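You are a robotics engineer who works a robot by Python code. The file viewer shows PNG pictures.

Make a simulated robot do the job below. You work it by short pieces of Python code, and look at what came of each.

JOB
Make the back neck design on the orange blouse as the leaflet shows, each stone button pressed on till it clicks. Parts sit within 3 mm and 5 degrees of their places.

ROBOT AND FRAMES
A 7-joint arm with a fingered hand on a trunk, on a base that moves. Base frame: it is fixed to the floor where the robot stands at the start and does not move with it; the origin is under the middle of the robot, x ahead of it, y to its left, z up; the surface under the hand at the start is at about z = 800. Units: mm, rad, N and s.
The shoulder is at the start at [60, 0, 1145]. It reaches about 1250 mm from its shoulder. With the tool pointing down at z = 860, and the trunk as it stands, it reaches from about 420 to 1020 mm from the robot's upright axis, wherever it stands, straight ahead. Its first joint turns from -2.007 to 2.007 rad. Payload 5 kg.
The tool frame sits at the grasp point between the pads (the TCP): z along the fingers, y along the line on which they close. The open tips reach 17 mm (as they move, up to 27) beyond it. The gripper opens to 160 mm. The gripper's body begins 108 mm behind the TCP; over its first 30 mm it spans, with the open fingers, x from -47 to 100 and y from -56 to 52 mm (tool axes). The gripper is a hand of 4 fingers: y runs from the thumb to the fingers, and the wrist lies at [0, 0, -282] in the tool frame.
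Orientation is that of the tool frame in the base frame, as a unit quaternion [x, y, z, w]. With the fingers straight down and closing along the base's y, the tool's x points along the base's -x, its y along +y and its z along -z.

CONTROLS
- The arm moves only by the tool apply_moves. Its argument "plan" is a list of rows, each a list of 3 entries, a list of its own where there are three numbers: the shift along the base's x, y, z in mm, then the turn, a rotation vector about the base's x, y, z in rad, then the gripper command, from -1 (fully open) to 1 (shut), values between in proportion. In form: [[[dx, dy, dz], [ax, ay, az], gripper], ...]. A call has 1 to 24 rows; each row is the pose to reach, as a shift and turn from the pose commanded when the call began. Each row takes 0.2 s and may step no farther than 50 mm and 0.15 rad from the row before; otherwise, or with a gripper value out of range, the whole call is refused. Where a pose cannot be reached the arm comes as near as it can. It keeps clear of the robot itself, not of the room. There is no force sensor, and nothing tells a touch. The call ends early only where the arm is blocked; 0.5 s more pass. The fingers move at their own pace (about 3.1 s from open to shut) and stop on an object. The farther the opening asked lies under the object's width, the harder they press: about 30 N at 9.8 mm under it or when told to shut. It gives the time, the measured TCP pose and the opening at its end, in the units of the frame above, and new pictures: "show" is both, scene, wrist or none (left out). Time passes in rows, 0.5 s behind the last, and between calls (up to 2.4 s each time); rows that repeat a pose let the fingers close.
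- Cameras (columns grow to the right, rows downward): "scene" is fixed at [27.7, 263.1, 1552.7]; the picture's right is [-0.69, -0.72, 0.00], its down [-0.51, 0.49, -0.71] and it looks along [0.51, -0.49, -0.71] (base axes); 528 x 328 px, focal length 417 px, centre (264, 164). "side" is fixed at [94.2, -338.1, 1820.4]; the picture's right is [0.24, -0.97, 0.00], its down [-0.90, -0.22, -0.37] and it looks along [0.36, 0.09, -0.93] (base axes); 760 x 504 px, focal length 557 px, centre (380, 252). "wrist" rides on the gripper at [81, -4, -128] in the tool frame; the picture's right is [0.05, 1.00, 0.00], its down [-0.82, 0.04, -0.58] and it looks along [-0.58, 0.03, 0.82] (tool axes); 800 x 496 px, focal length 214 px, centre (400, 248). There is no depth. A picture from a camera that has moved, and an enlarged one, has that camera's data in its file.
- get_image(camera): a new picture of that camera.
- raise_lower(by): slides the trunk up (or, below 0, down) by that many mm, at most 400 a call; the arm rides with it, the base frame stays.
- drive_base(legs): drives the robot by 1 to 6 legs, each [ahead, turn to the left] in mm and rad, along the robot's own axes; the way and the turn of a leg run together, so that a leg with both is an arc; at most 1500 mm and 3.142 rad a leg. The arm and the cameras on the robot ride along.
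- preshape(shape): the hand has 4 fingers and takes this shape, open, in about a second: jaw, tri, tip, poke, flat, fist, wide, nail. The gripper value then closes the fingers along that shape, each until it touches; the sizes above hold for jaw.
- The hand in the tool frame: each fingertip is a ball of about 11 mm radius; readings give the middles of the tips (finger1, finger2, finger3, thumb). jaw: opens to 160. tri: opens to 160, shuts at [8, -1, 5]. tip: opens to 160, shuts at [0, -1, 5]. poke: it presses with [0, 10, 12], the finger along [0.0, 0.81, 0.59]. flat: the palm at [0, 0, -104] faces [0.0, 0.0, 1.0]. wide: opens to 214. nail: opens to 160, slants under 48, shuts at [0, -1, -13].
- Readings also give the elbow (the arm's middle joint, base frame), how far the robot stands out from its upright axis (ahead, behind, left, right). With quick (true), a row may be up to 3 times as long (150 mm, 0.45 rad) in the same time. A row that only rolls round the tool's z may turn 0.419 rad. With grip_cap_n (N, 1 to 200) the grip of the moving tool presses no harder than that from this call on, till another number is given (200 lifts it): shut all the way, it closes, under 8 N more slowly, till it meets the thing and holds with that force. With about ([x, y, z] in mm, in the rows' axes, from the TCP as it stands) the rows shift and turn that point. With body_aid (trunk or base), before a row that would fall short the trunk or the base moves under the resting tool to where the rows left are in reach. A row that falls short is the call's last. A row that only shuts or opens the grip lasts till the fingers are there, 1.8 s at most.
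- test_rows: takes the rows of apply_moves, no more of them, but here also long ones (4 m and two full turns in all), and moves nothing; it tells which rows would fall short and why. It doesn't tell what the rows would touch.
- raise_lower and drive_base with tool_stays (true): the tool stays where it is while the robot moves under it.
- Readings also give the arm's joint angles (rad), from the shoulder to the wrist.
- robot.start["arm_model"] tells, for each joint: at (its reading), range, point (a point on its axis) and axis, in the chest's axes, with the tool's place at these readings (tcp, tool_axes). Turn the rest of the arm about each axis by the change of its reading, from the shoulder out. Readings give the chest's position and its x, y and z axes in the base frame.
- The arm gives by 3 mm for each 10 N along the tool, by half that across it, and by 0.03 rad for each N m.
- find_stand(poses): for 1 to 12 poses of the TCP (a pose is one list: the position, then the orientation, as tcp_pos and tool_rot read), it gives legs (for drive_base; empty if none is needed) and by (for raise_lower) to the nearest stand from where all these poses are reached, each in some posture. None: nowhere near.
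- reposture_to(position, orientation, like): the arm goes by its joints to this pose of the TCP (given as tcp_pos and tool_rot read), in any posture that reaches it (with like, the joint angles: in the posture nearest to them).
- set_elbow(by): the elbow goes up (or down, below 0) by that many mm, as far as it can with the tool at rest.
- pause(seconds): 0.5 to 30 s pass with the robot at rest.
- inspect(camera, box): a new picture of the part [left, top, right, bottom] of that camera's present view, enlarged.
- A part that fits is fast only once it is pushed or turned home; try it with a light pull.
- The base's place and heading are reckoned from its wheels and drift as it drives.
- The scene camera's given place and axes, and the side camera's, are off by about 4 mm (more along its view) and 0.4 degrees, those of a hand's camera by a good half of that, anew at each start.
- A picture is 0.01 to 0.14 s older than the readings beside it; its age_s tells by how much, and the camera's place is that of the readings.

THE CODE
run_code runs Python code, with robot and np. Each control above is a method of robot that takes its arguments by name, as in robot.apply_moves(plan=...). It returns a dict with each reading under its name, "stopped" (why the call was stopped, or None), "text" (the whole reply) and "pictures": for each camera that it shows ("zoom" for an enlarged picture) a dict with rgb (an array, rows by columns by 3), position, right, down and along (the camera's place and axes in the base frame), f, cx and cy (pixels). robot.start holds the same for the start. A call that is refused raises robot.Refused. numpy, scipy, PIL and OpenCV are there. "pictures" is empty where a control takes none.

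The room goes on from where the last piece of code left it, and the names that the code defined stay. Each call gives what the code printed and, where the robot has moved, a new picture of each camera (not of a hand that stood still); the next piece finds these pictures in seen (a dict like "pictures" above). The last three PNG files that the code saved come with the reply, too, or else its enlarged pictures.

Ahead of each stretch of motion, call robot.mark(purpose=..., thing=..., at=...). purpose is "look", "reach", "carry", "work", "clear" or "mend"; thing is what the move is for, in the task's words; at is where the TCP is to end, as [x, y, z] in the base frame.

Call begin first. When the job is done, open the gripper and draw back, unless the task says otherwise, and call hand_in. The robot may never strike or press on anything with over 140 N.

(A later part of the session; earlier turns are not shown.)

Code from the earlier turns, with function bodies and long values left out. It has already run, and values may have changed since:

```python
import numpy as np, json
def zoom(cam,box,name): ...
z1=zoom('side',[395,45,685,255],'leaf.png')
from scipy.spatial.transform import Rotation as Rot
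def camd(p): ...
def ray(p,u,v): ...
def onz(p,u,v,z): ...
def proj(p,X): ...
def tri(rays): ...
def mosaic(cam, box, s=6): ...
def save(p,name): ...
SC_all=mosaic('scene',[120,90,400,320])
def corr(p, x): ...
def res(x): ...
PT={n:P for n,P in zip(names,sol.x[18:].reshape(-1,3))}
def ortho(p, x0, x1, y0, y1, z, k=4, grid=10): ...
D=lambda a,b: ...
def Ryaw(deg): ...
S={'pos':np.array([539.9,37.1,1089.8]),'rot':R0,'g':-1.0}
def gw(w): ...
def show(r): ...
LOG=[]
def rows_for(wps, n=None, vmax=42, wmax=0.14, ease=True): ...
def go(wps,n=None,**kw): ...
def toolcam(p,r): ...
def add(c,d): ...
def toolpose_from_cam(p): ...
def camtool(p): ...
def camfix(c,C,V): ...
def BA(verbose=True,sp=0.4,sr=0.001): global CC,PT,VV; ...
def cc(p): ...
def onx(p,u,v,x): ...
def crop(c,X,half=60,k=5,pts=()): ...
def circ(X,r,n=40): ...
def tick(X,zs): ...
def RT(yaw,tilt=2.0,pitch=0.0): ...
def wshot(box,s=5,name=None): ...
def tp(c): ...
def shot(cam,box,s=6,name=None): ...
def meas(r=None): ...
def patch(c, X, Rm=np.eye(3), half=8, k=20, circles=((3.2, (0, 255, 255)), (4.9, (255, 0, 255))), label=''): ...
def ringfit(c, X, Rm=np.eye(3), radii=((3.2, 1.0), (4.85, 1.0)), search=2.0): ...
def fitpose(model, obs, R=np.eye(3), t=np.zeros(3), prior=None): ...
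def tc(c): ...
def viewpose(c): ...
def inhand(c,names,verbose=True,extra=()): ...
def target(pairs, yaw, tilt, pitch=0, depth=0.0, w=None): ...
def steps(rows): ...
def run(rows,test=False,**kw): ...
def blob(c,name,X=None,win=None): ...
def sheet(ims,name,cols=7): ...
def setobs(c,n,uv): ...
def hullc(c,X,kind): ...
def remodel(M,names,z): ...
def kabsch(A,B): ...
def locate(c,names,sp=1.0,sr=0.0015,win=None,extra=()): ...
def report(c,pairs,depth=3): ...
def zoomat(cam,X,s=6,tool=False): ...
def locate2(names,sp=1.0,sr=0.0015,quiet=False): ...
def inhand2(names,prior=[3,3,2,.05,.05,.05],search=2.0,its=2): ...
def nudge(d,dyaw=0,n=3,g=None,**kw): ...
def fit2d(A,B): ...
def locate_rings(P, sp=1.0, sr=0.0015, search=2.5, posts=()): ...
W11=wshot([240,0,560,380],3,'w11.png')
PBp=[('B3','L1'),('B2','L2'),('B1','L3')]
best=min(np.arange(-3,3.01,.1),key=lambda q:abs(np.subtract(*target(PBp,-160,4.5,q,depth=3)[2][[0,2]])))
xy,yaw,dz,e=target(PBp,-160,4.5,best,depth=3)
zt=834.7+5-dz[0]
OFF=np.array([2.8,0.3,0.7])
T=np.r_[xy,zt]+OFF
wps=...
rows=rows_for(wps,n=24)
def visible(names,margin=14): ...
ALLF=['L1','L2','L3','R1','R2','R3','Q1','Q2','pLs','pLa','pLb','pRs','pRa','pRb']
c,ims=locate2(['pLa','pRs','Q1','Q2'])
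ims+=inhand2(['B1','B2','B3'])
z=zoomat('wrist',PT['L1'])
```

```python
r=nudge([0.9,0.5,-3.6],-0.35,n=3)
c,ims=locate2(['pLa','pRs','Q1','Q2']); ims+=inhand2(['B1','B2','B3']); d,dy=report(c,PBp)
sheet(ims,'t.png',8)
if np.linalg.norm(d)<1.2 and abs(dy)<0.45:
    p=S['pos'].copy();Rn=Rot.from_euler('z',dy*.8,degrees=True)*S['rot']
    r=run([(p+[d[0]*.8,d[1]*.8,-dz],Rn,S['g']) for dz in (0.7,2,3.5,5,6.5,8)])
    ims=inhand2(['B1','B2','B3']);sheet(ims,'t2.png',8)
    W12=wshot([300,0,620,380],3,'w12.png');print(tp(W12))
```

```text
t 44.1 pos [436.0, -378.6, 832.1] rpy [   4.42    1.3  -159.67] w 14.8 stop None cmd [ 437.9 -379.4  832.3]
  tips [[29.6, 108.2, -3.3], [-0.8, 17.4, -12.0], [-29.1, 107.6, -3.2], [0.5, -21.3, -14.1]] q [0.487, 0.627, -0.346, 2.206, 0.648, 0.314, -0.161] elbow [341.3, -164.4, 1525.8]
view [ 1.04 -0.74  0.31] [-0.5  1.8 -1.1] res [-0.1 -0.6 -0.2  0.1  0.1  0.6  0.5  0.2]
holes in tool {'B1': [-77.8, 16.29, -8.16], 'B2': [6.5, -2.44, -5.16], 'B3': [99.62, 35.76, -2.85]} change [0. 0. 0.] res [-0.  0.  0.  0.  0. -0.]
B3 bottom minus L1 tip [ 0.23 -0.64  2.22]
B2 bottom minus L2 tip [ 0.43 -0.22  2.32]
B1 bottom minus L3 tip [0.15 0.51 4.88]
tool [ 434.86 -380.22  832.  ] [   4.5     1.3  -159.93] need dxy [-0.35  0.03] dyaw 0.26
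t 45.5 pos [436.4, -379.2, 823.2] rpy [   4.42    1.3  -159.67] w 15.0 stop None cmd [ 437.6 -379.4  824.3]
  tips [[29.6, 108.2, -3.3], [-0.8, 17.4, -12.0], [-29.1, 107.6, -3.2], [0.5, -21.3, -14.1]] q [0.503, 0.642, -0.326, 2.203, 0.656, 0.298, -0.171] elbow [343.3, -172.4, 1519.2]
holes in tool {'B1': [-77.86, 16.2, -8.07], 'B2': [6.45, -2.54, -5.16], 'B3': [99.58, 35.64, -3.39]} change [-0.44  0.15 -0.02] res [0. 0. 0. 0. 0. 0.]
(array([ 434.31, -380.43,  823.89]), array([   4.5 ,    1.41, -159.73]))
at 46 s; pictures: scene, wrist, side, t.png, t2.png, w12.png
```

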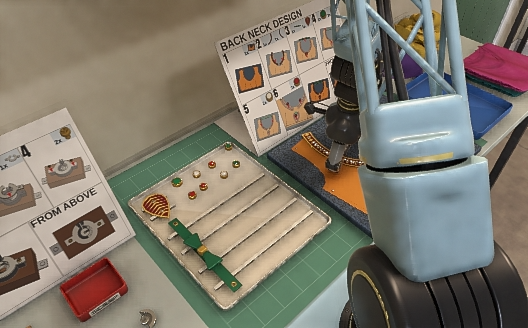

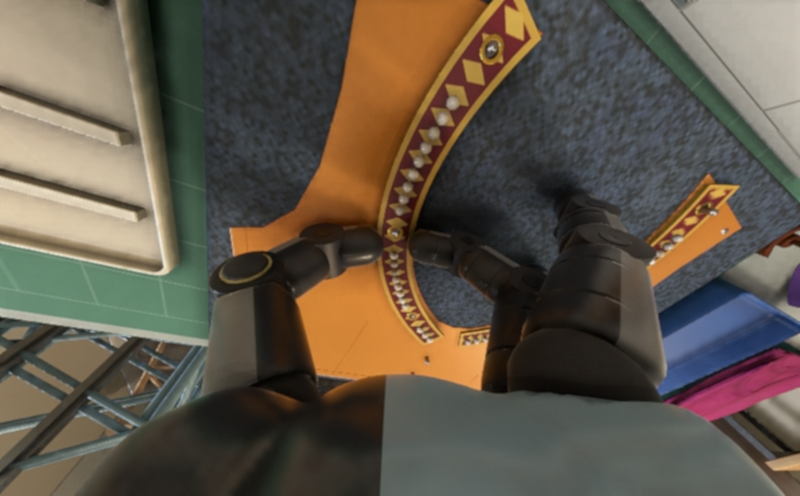

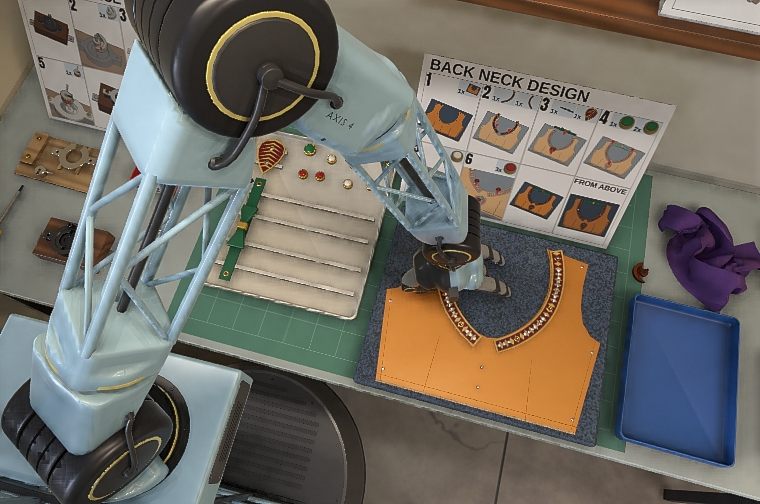

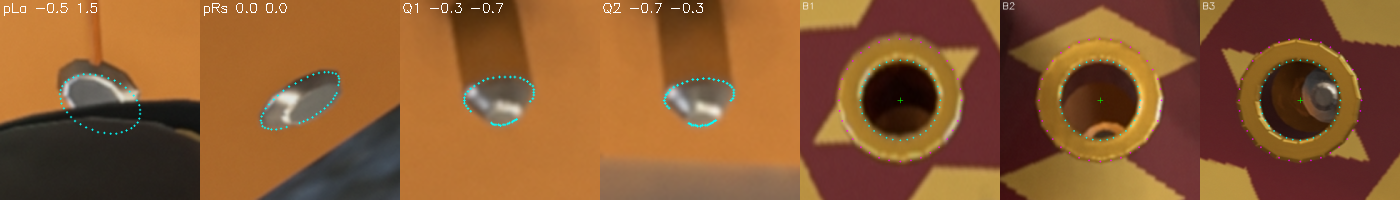

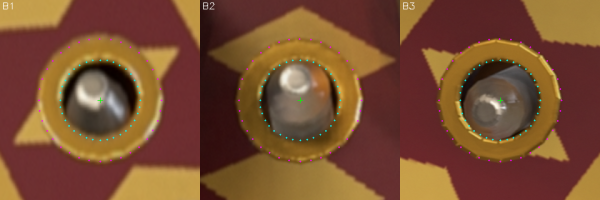

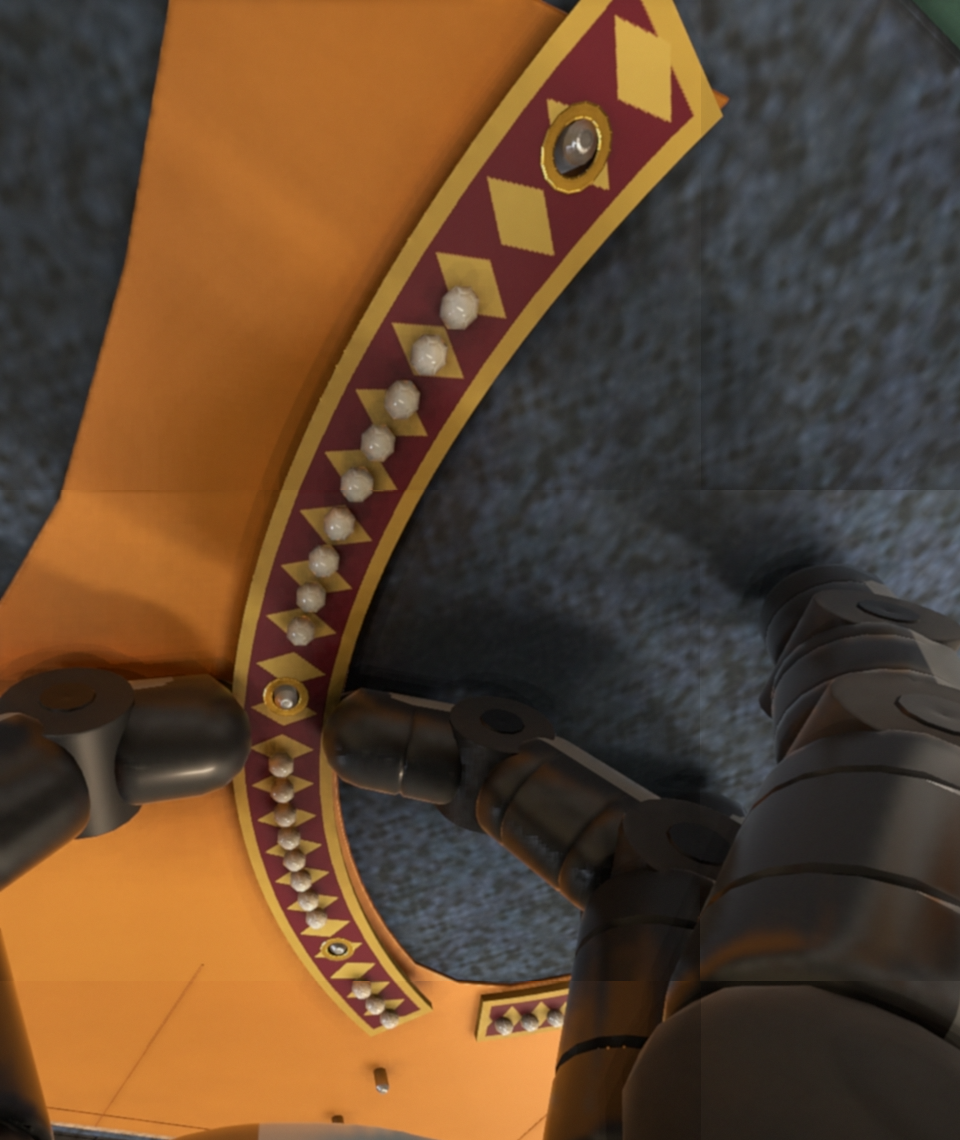

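```python
robot.mark(purpose='clear',thing='left neck border',at=[437,-379,875])
r=run([(S['pos'],S['rot'],gw(30))])
p=S['pos'].copy()
r=run([(p+[0,0,dz],S['rot'],gw(30)) for dz in (4,12,28,50)])
z1c=dict(camd(z1),rgb=z1['rgb'],cam='side',view=None)
sc0=dict(camd(robot.start['pictures']['scene']),cam='scene',view=None)
print('leaf BL',tri([ray(cc(z1c),40,371),ray(cc(SC_all),829,398)]))
print('leaf TL',tri([ray(cc(z1c),104,18),ray(cc(sc0),215.5,42)]))
print('leaf BR',onz(cc(z1c),540,490,803))
SD3=shot('side',[190,120,405,325],6,'sd3.png');SC3=shot('scene',[120,130,335,315],7,'sc3.png')
```

```text
t 47.2 pos [436.5, -379.0, 823.8] rpy [   4.31    1.32 -159.67] w 32.2 stop None cmd [ 437.6 -379.4  824.3]
  tips [[29.9, 123.7, -14.1], [-0.5, 25.0, -11.9], [-30.2, 124.0, -13.7], [0.4, -31.1, -14.6]] q [0.503, 0.642, -0.328, 2.203, 0.656, 0.304, -0.169] elbow [343.3, -172.4, 1519.2]
t 48.5 pos [434.7, -378.4, 873.3] rpy [   4.46    1.53 -159.77] w 31.3 stop None cmd [ 437.6 -379.4  874.3]
  tips [[30.4, 125.6, -15.3], [-0.5, 25.0, -11.9], [-30.0, 125.1, -14.6], [0.5, -27.8, -13.7]] q [0.415, 0.553, -0.433, 2.211, 0.581, 0.394, -0.098] elbow [321.6, -132.7, 1548.0]
leaf BL (array([ 599.39636099, -253.20075443,  805.41374344]), [np.float64(0.43212226003858106), np.float64(0.4321222600385465)])
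leaf TL (array([ 745.74581341, -258.34667383, 1069.94194737]), [np.float64(0.823640485640744), np.float64(0.8236404856406824)])
leaf BR [ 589.23106565 -675.34967481  803.        ]
at 49 s; pictures: scene, wrist, side, sd3.png, sc3.png
```

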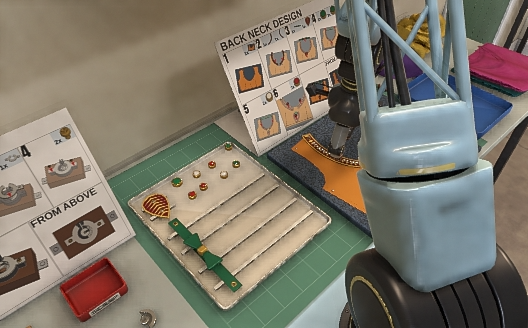

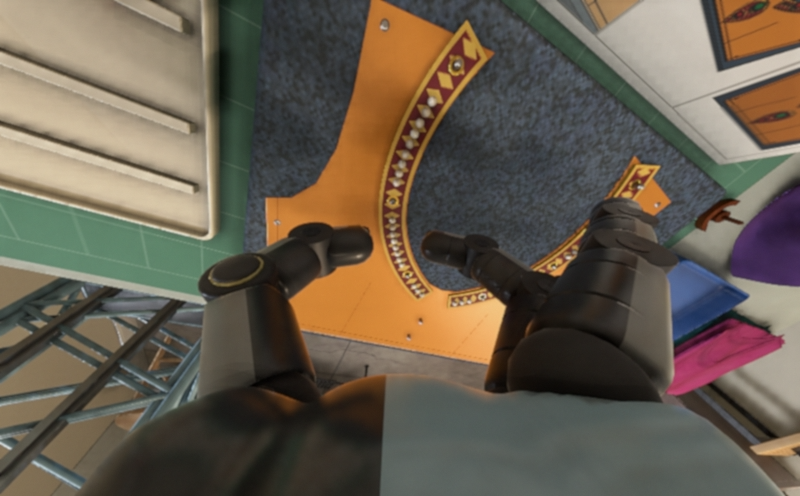

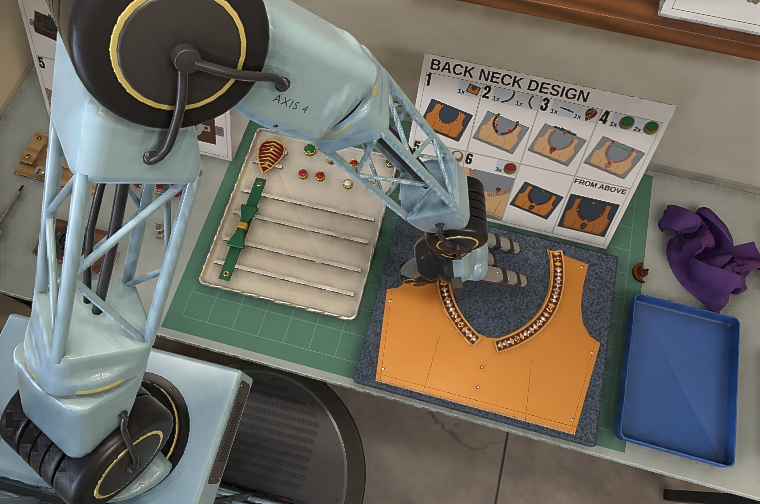

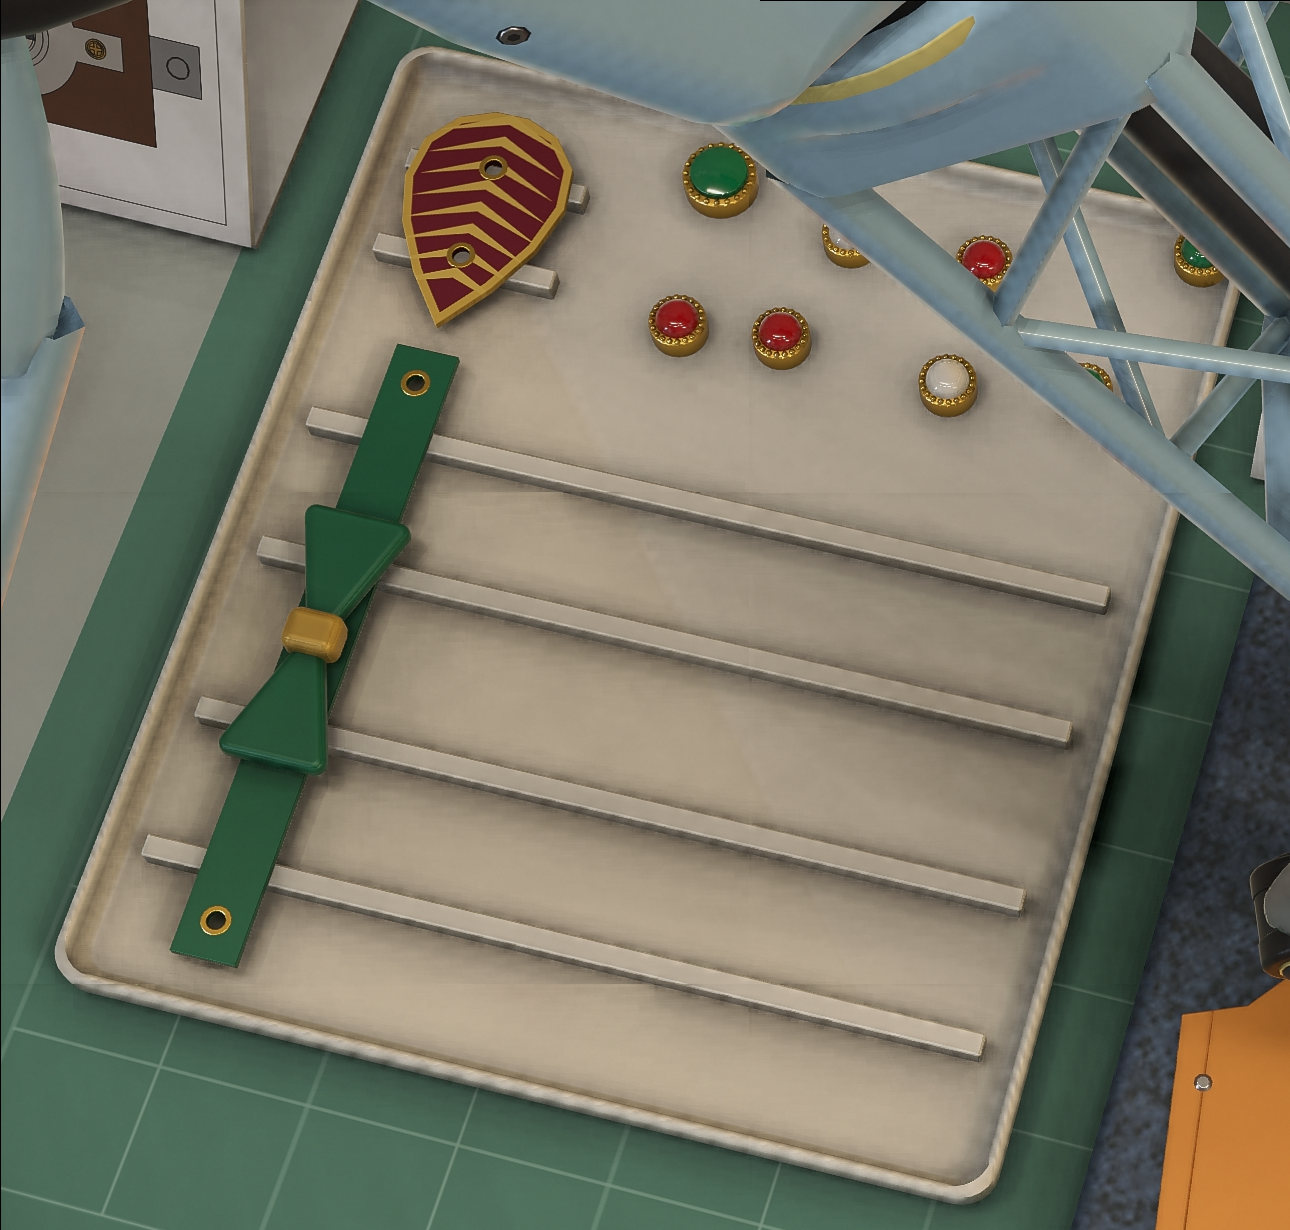

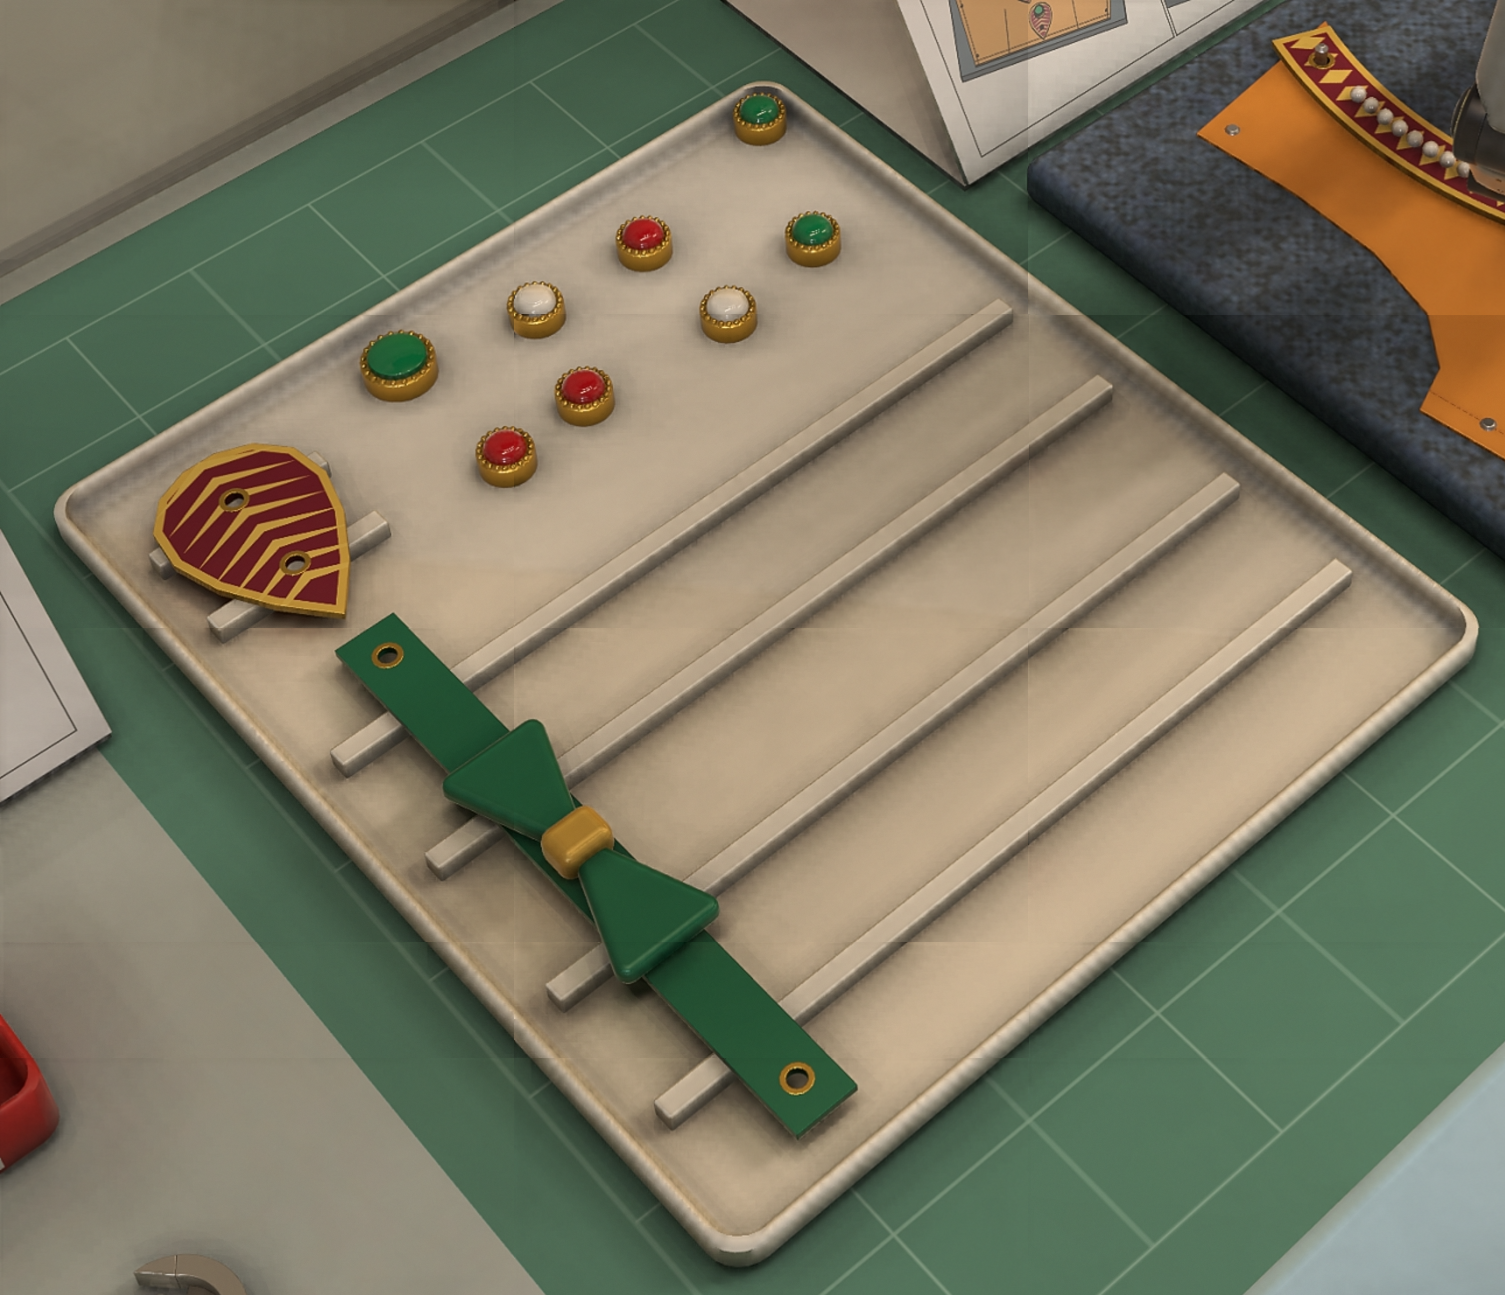

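```python
k=cc(SD3);ks=cc(SC3)
NEW={}
for n,(a,b) in {'T1':((414,383),(387,655)),'T2':((215,920),(797,1078)),'P1':((493,168),(233,499)),'P2':((460,255),(295,562))}.items():
    X,_=tri([ray(k,*a),ray(ks,*b)])
    X,e=tri([ray(k,*ringfit(k,X)[0]),ray(ks,*ringfit(ks,X)[0])]);NEW[n]=X;print(n,X.round(2),np.round(e,2))
print('knot top',tri([ray(k,310,627),ray(ks,577,830)]))
print('wing corner',tri([ray(k,314,511),ray(ks,452,782)]))
print('leaflet2 corner',tri([ray(k,256,248),ray(ks,112,733)]))
s0=dict(camd(robot.start['pictures']['side']),cam='side',view=None)
print('leaflet2 top',tri([ray(cc(s0),226,12),ray(cc(sc0),66,108)]))
a=ortho(k,575,700,-25,95,815.4,k=7,grid=10);b=ortho(ks,575,700,-25,95,815.4,k=7,grid=10)
c1=ortho(k,440,490,5,55,825,k=8,grid=5);c2=ortho(ks,440,490,5,55,825,k=8,grid=5)
save(np.hstack([a,b]),'t.png');save(np.hstack([c1,c2]),'t2.png')
ctw=tc(W11);print('thumb MCP',[onx(ctw,4,(266-0)*3,x).round(1) for x in(13,16,19)])
```

```text
T1 [562.89  29.31 815.48] [0. 0.]
T2 [363.92  31.29 815.53] [0.03 0.03]
P1 [650.    29.14 815.55] [0.02 0.02]
P2 [613.98  29.49 815.53] [0.01 0.01]
knot top (array([463.24145287,  30.06368425, 828.58466528]), [np.float64(0.22388906941980372), np.float64(0.22388906941981668)])
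wing corner (array([506.14200496,  44.69972901, 822.32404904]), [np.float64(0.10544082405982895), np.float64(0.10544082406000138)])
leaflet2 corner (array([606.737112  , 104.67648547, 803.02730905]), [np.float64(0.03299656040713414), np.float64(0.03299656040715952)])
leaflet2 top (array([ 758.52919153,  101.18188504, 1062.84754171]), [np.float64(0.478615844124179), np.float64(0.4786158441241495)])
thumb MCP [array([ 13. , -73.3, -52.2]), array([ 16. , -70.2, -55.6]), array([ 19. , -67.1, -59. ])]
at 49 s; pictures: t.png, t2.png
```

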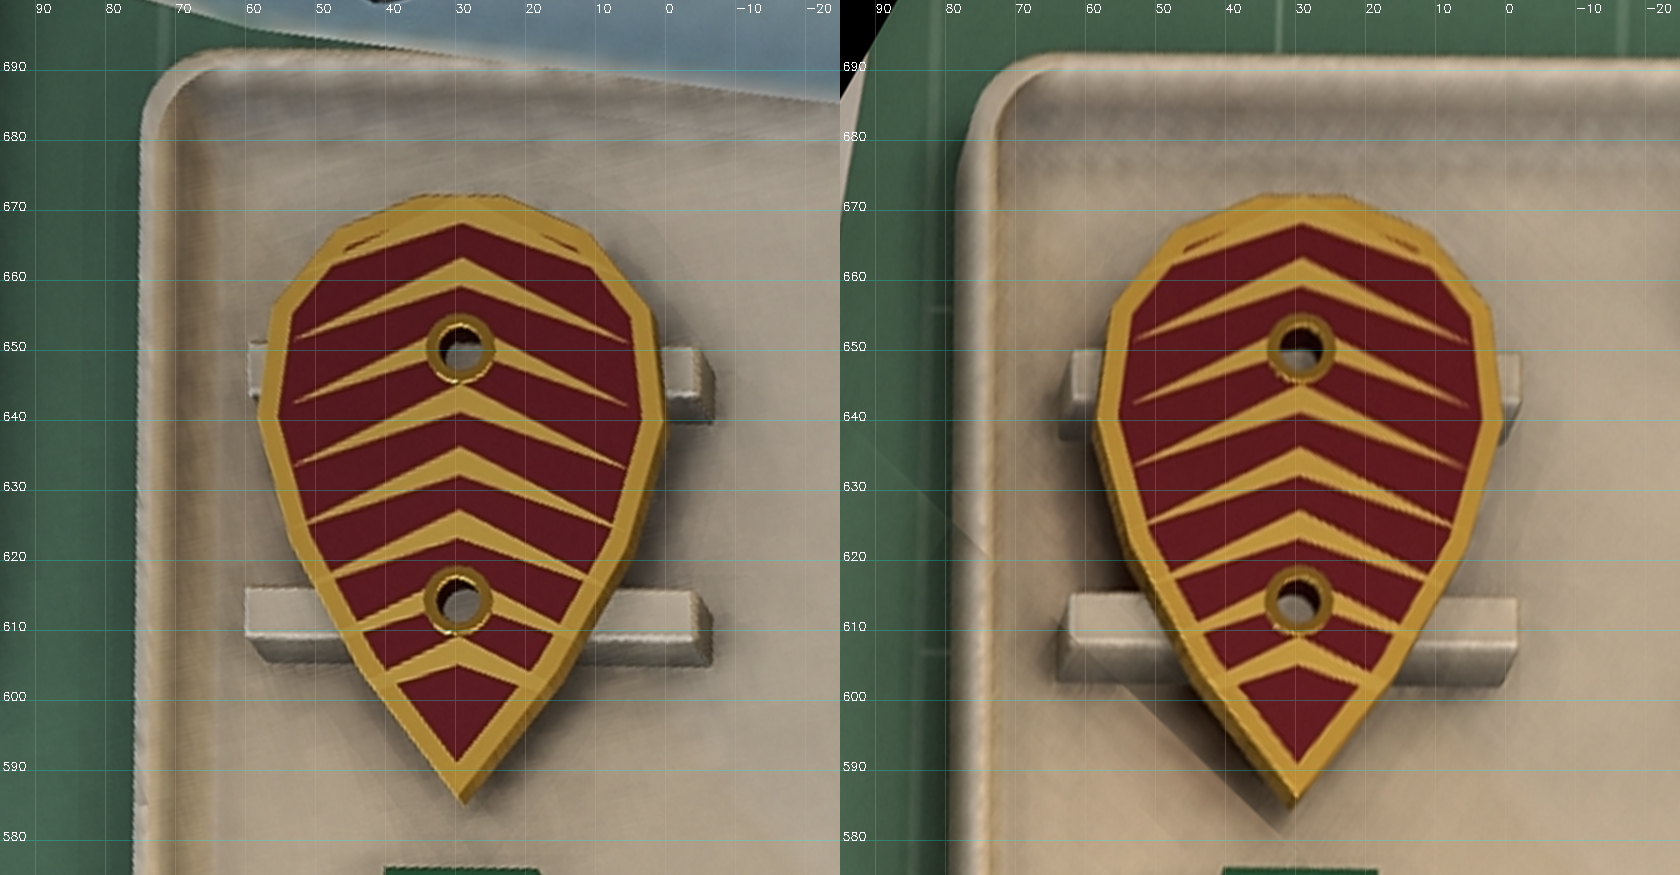

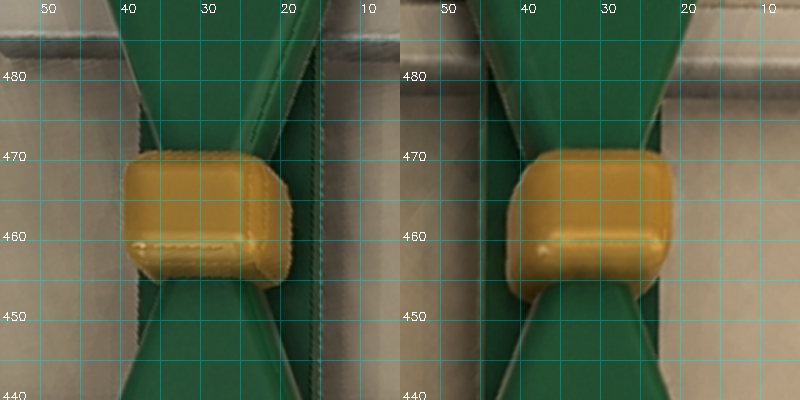

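```python
def tocmd(t,R): return np.array(t)+[2.0,0.5,0.3]+R.apply([1.4,-0.2,0])
KN=np.r_[(NEW['T1'][:2]+NEW['T2'][:2])/2,822.5]
RK=RT(-180.57,0)
tK=KN-RK.apply([1.3,-1,3.7]);print(tK,tocmd(tK,RK))
robot.mark(purpose='reach',thing='bow band',at=tocmd(tK,RK).round(1).tolist())
r=robot.preshape(shape='tip');S['g']=-1.0;show(r)
T=tocmd(tK,RK)
wps=[([450,-200,900],RT(-170,2),gw(36)),([T[0],T[1]-25,880],RT(-179,0.5),gw(36)),(T+[0,0,20],RK,gw(36))]
rows=rows_for(wps,n=16);print(steps(rows))
if run(rows,test=True): r=run(rows)
c,ims=locate_rings({'T1':NEW['T1'],'T2':NEW['T2']});sheet(ims,'t.png')
W13=wshot([240,0,560,380],3,'w13.png')
```

```text
[462.09210797  29.31217624 826.2       ] [465.49402833  29.99823884 826.5       ]
t 49.4 pos [434.8, -378.2, 873.0] rpy [   4.56    1.4  -159.78] w 159.0 stop None cmd [ 437.6 -379.4  874.3]
  tips [[30.4, 125.6, -15.3], [-0.3, 88.2, 7.5], [-30.0, 125.1, -14.6], [-0.2, -90.7, 5.4]] q [0.414, 0.555, -0.433, 2.21, 0.579, 0.394, -0.098] elbow [325.6, -137.4, 1547.2]
(np.float64(32.03197620808237), 0.030129156389493504)
every row is in reach
fingertips at the last pose, as now bent (base frame): [[493.0, -95.0, 861.0], [464.0, -57.0, 839.0], [433.0, -94.0, 862.0], [465.0, 122.0, 841.0]]
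t 53.1 pos [466.5, 29.8, 846.2] rpy [2.3000e-01 1.2000e-01 1.7931e+02] w 36.4 stop None cmd [465.5  30.  846.5]
  tips [[30.3, 122.4, -14.0], [-0.2, 28.9, 5.4], [-29.9, 124.1, -14.6], [0.2, -30.7, 4.0]] q [-0.483, 0.522, -0.454, 2.452, 0.805, 0.305, 0.887] elbow [317.3, 112.8, 1558.7]
view [ 0.85  0.74 -0.57] [ 0.  -0.2  0.7] res [-0.2 -0.   0.2 -0.1]
tool [465.02  28.65 846.21] [ 1.3000e-01 -4.0000e-02  1.7921e+02] cmd [465.49  30.   846.5 ]
at 53 s; pictures: scene, wrist, side, t.png, w13.png
```

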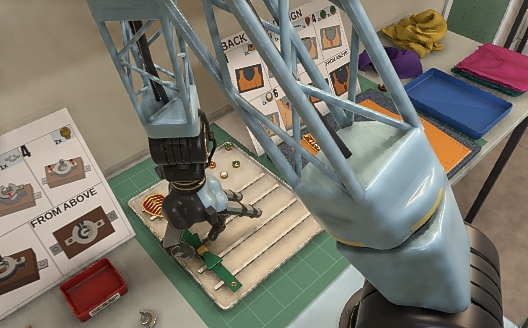

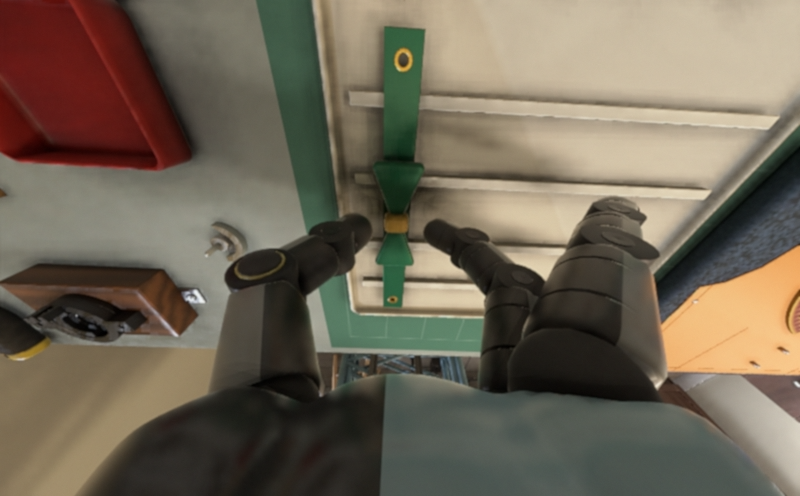

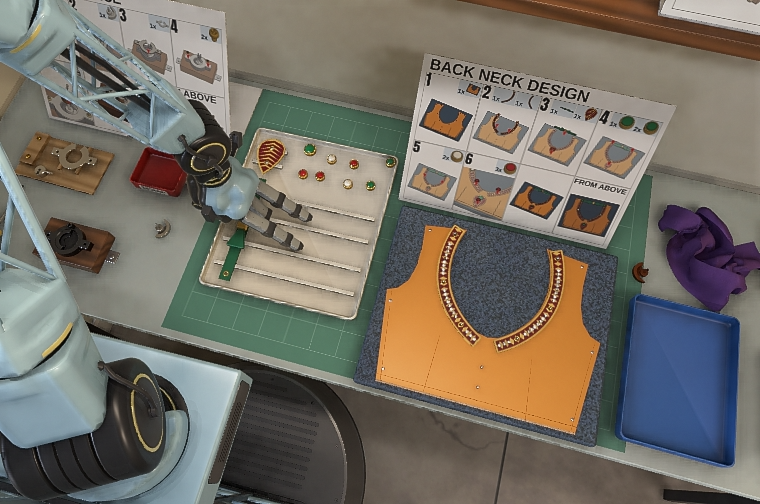

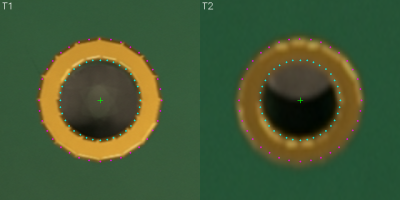

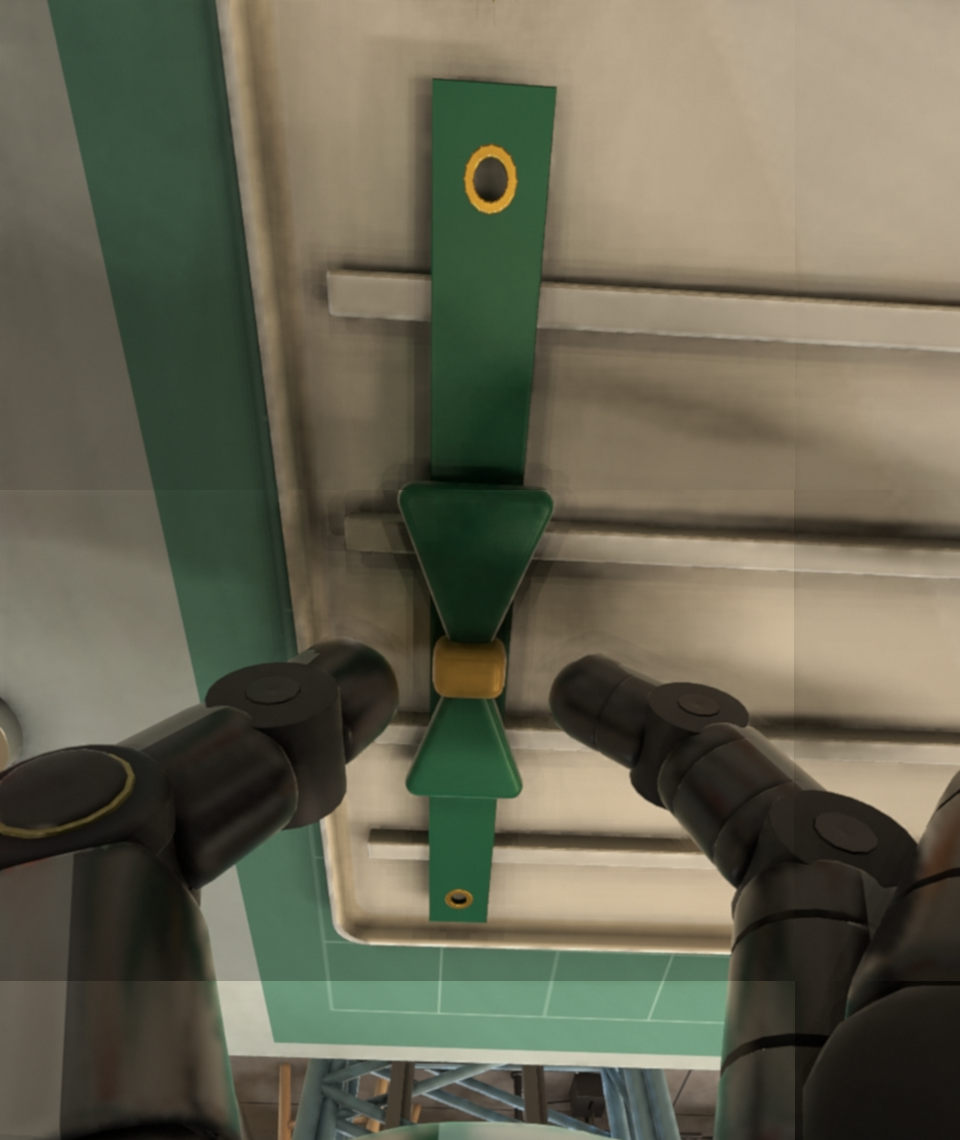

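```python
k=tc(W13)
def onzt(p,u,v,z): o,d=ray(p,u,v); return o+d*(z-o[2])/d[2]
print('thumb',onzt(k,349,689,2.7).round(1),'finger',onzt(k,593,698,4.4).round(1))
p=S['pos'].copy();T=p+[-2.5,0.4,-20]
r=run([(p+(T-p)*a,RK,gw(34)) for a in (0.2,0.5,0.8,0.95,1.0)])
c,ims=locate_rings({'T1':NEW['T1'],'T2':NEW['T2']});sheet(ims,'t.png')
t_,R_=viewpose(c);print('knot in tool',(R_.T@(KN-t_)).round(2))
W13=wshot([320,170,480,290],6,'w13.png')
```

```text
thumb [  2.6 -30.1   2.7] finger [ 2.1 28.2  4.4]
t 54.6 pos [463.6, 31.2, 826.0] rpy [1.1000e-01 1.2000e-01 1.7931e+02] w 34.1 stop None cmd [463.   30.4 826.5]
  tips [[30.4, 122.5, -12.4], [0.1, 26.9, 5.7], [-29.6, 115.7, -7.0], [0.2, -29.1, 3.6]] q [-0.407, 0.553, -0.363, 2.456, 0.869, 0.246, 0.824] elbow [338.9, 105.8, 1546.8]
view [1.48 1.32 0.11] [ 0.  -0.1  0.2] res [-0.1 -0.1 -0.  -0. ]
tool [461.97  29.87 826.41] [7.0000e-02 0.0000e+00 1.7924e+02] cmd [462.99  30.4  826.5 ]
knot in tool [ 1.43 -0.46  3.91]
at 55 s; pictures: scene, wrist, side, t.png, w13.png
```

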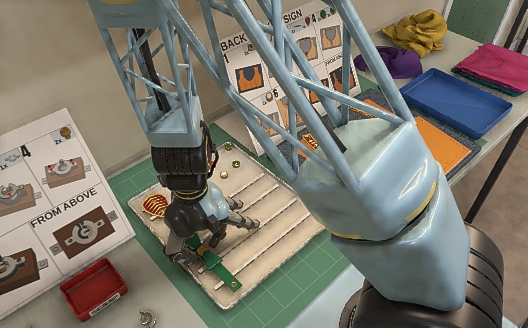

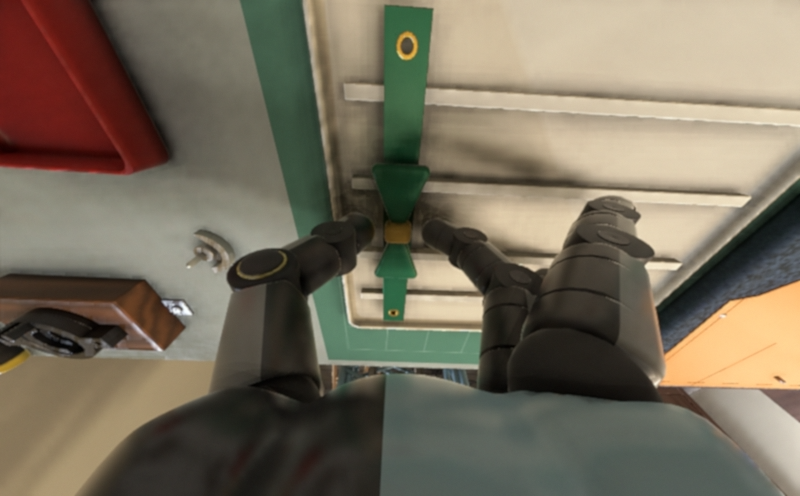

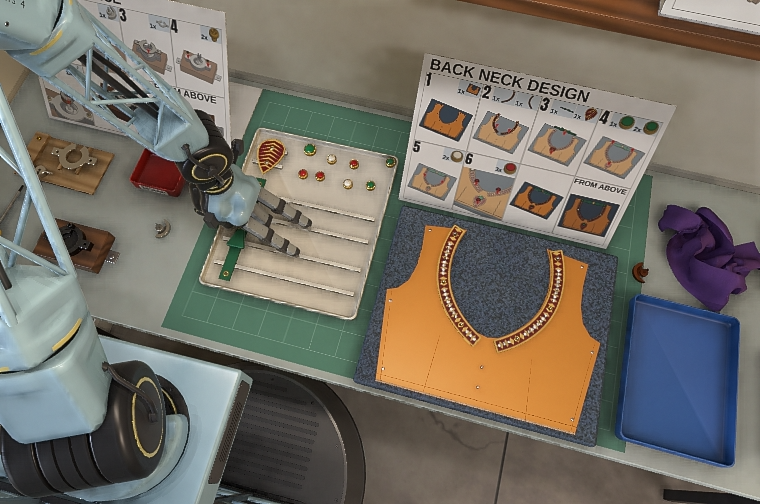

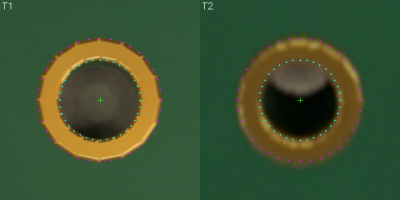

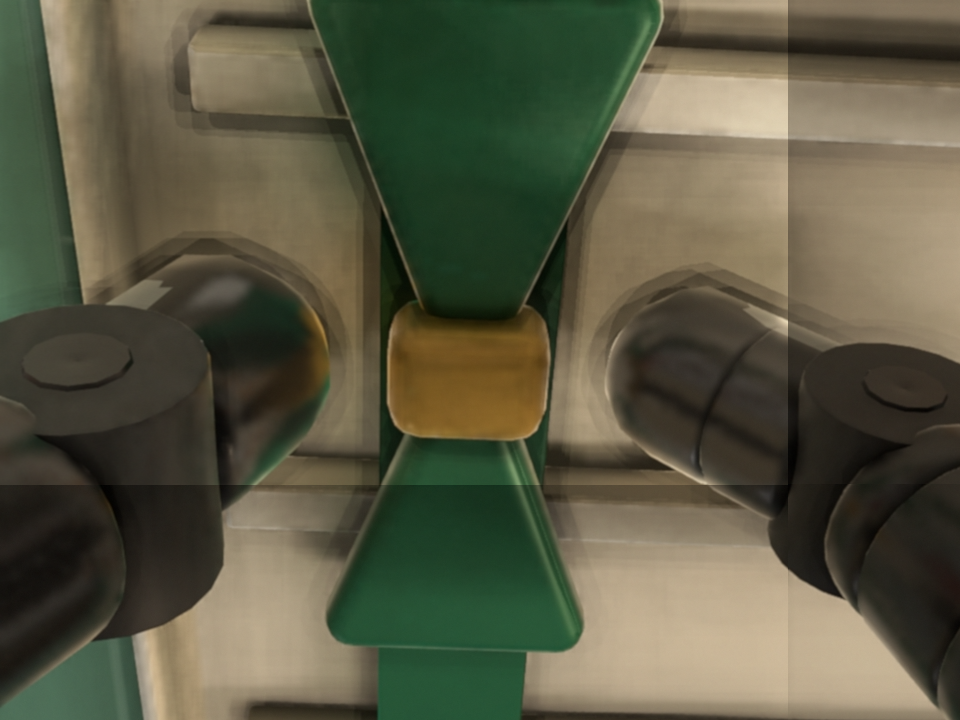

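```python
MT={'T1':NEW['T1'].copy(),'T2':NEW['T2'].copy()}
HOLD={'M':MT,'R':R_.T,'t':-R_.T@t_}
r=run([(S['pos'],S['rot'],1.0)],grip_cap_n=14)
robot.mark(purpose='carry',thing='bow band',at=[537.5,-478,842])
p=S['pos'].copy()
r=run([(p+[0,0,dz],S['rot'],S['g']) for dz in (3,10,20,34,50)])
W14=wshot([300,0,500,340],4,'w14.png')
ims=inhand2(['T1','T2'],search=4,its=3,prior=[2,2,1,.01,.05,.05]);sheet(ims,'t.png')
```

```text
t 56.3 pos [463.6, 31.4, 826.0] rpy [1.1000e-01 1.2000e-01 1.7931e+02] w 16.4 stop None cmd [463.   30.4 826.5]
  tips [[29.9, 110.3, -4.1], [0.3, 16.7, 5.9], [-29.9, 109.5, -2.8], [-0.1, -20.7, 2.8]] q [-0.407, 0.553, -0.363, 2.456, 0.869, 0.246, 0.824] elbow [338.9, 105.8, 1546.8]
t 57.8 pos [461.6, 30.9, 876.7] rpy [-1.200e-01  1.100e-01  1.792e+02] w 16.4 stop None cmd [463.   30.4 876.5]
  tips [[29.3, 95.8, 5.4], [0.3, 16.7, 5.9], [-29.8, 96.5, 4.0], [-0.1, -20.7, 2.8]] q [-0.583, 0.456, -0.564, 2.461, 0.709, 0.37, 0.979] elbow [284.4, 118.6, 1577.4]
holes in tool {'T1': [101.15, -2.13, 11.61], 'T2': [-97.82, -1.39, 10.09]} change [-0.   -0.42 -0.03] res [ 0.  0.  0. -0.]
at 58 s; pictures: scene, wrist, side, w14.png, t.png
```

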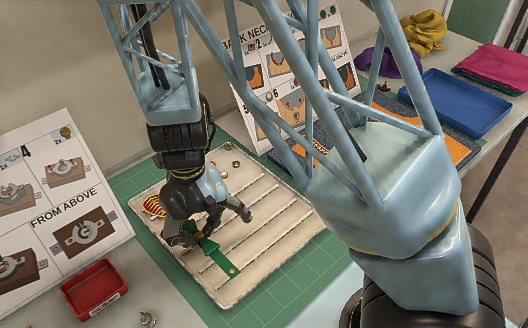

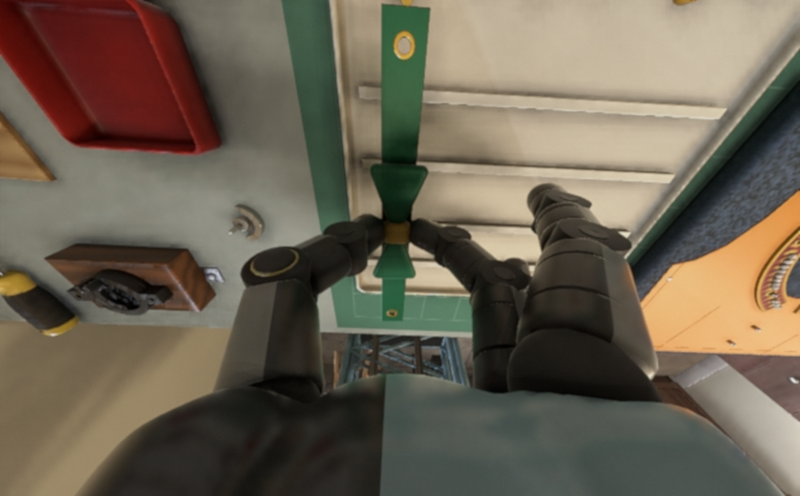

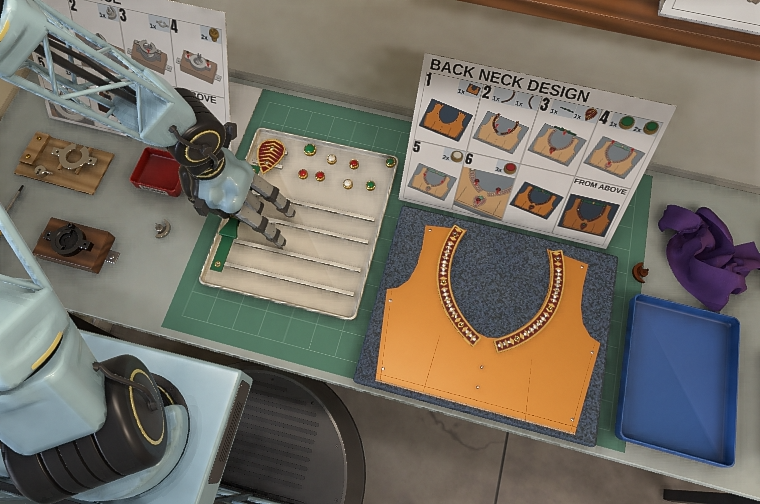

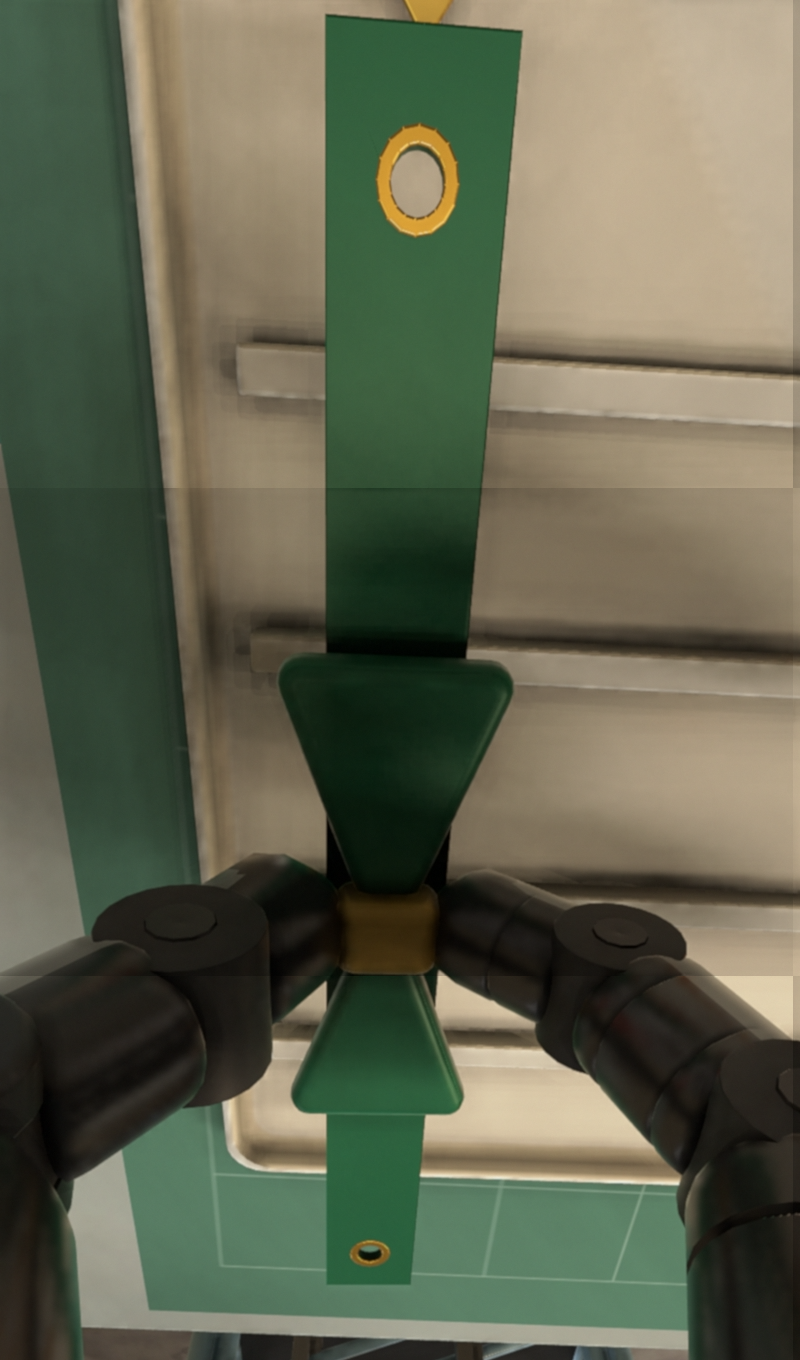

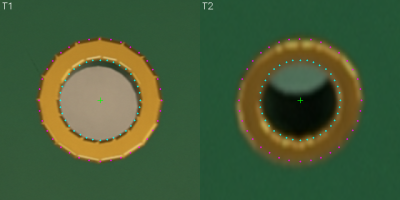

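```python
PTp=[('T1','R1'),('T2','L1')]
best=min(np.arange(-3,3.01,.1),key=lambda q:abs(np.subtract(*target(PTp,-271,0,q,depth=2.6)[2])))
xy,yaw,dz,e=target(PTp,-271,0,best,depth=2.6);print(best,xy,yaw,dz,e.round(2))
Rn=RT(yaw,0,best);T=tocmd(np.r_[xy,834.7+5-dz[0]],Rn);print(T)
wps=[([472,-150,897],RT(-208,0),S['g']),([508,-380,892],RT(-252,0),S['g']),(T+[-2,4,14],RT(yaw+1,0,best),S['g']),(T,Rn,S['g'])]
rows=rows_for(wps,n=20);print(steps(rows))
if run(rows,test=True):
    r=run(rows)
    print(visible(ALLF))
```

```text
0.400000000000003 [ 535.87858257 -476.64489032] -271.7622471946108 [-13.50482542 -13.37324307] [-0.   -0.01  0.    0.01]
[ 538.03543599 -477.5503445   853.51459919]
(np.float64(33.5276449501181), 0.09545276501971464)
every row is in reach
fingertips at the last pose, as now bent (base frame): [[441.0, -504.0, 849.0], [521.0, -476.0, 847.0], [442.0, -444.0, 849.0], [558.0, -477.0, 850.0]]
t 62.2 pos [535.7, -475.7, 854.1] rpy [-0.09  0.73 88.22] w 16.3 stop None cmd [ 538.  -477.6  853.5]
  tips [[29.9, 94.4, 5.4], [0.3, 16.7, 5.9], [-29.8, 96.5, 4.0], [-0.1, -20.7, 2.8]] q [0.154, 0.974, -0.902, 1.784, 0.976, 0.89, 1.66] elbow [479.1, -99.9, 1402.9]
[('L1', 391, 306), ('L2', 486, 308), ('L3', 576, 276), ('R1', 401, 46), ('R2', 590, 57), ('R3', 654, 161), ('Q1', 688, 231), ('Q2', 730, 233), ('pLs', 393, 327), ('pLa', 511, 348), ('pLb', 611, 343)]
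at 62 s; pictures: scene, wrist, side
```

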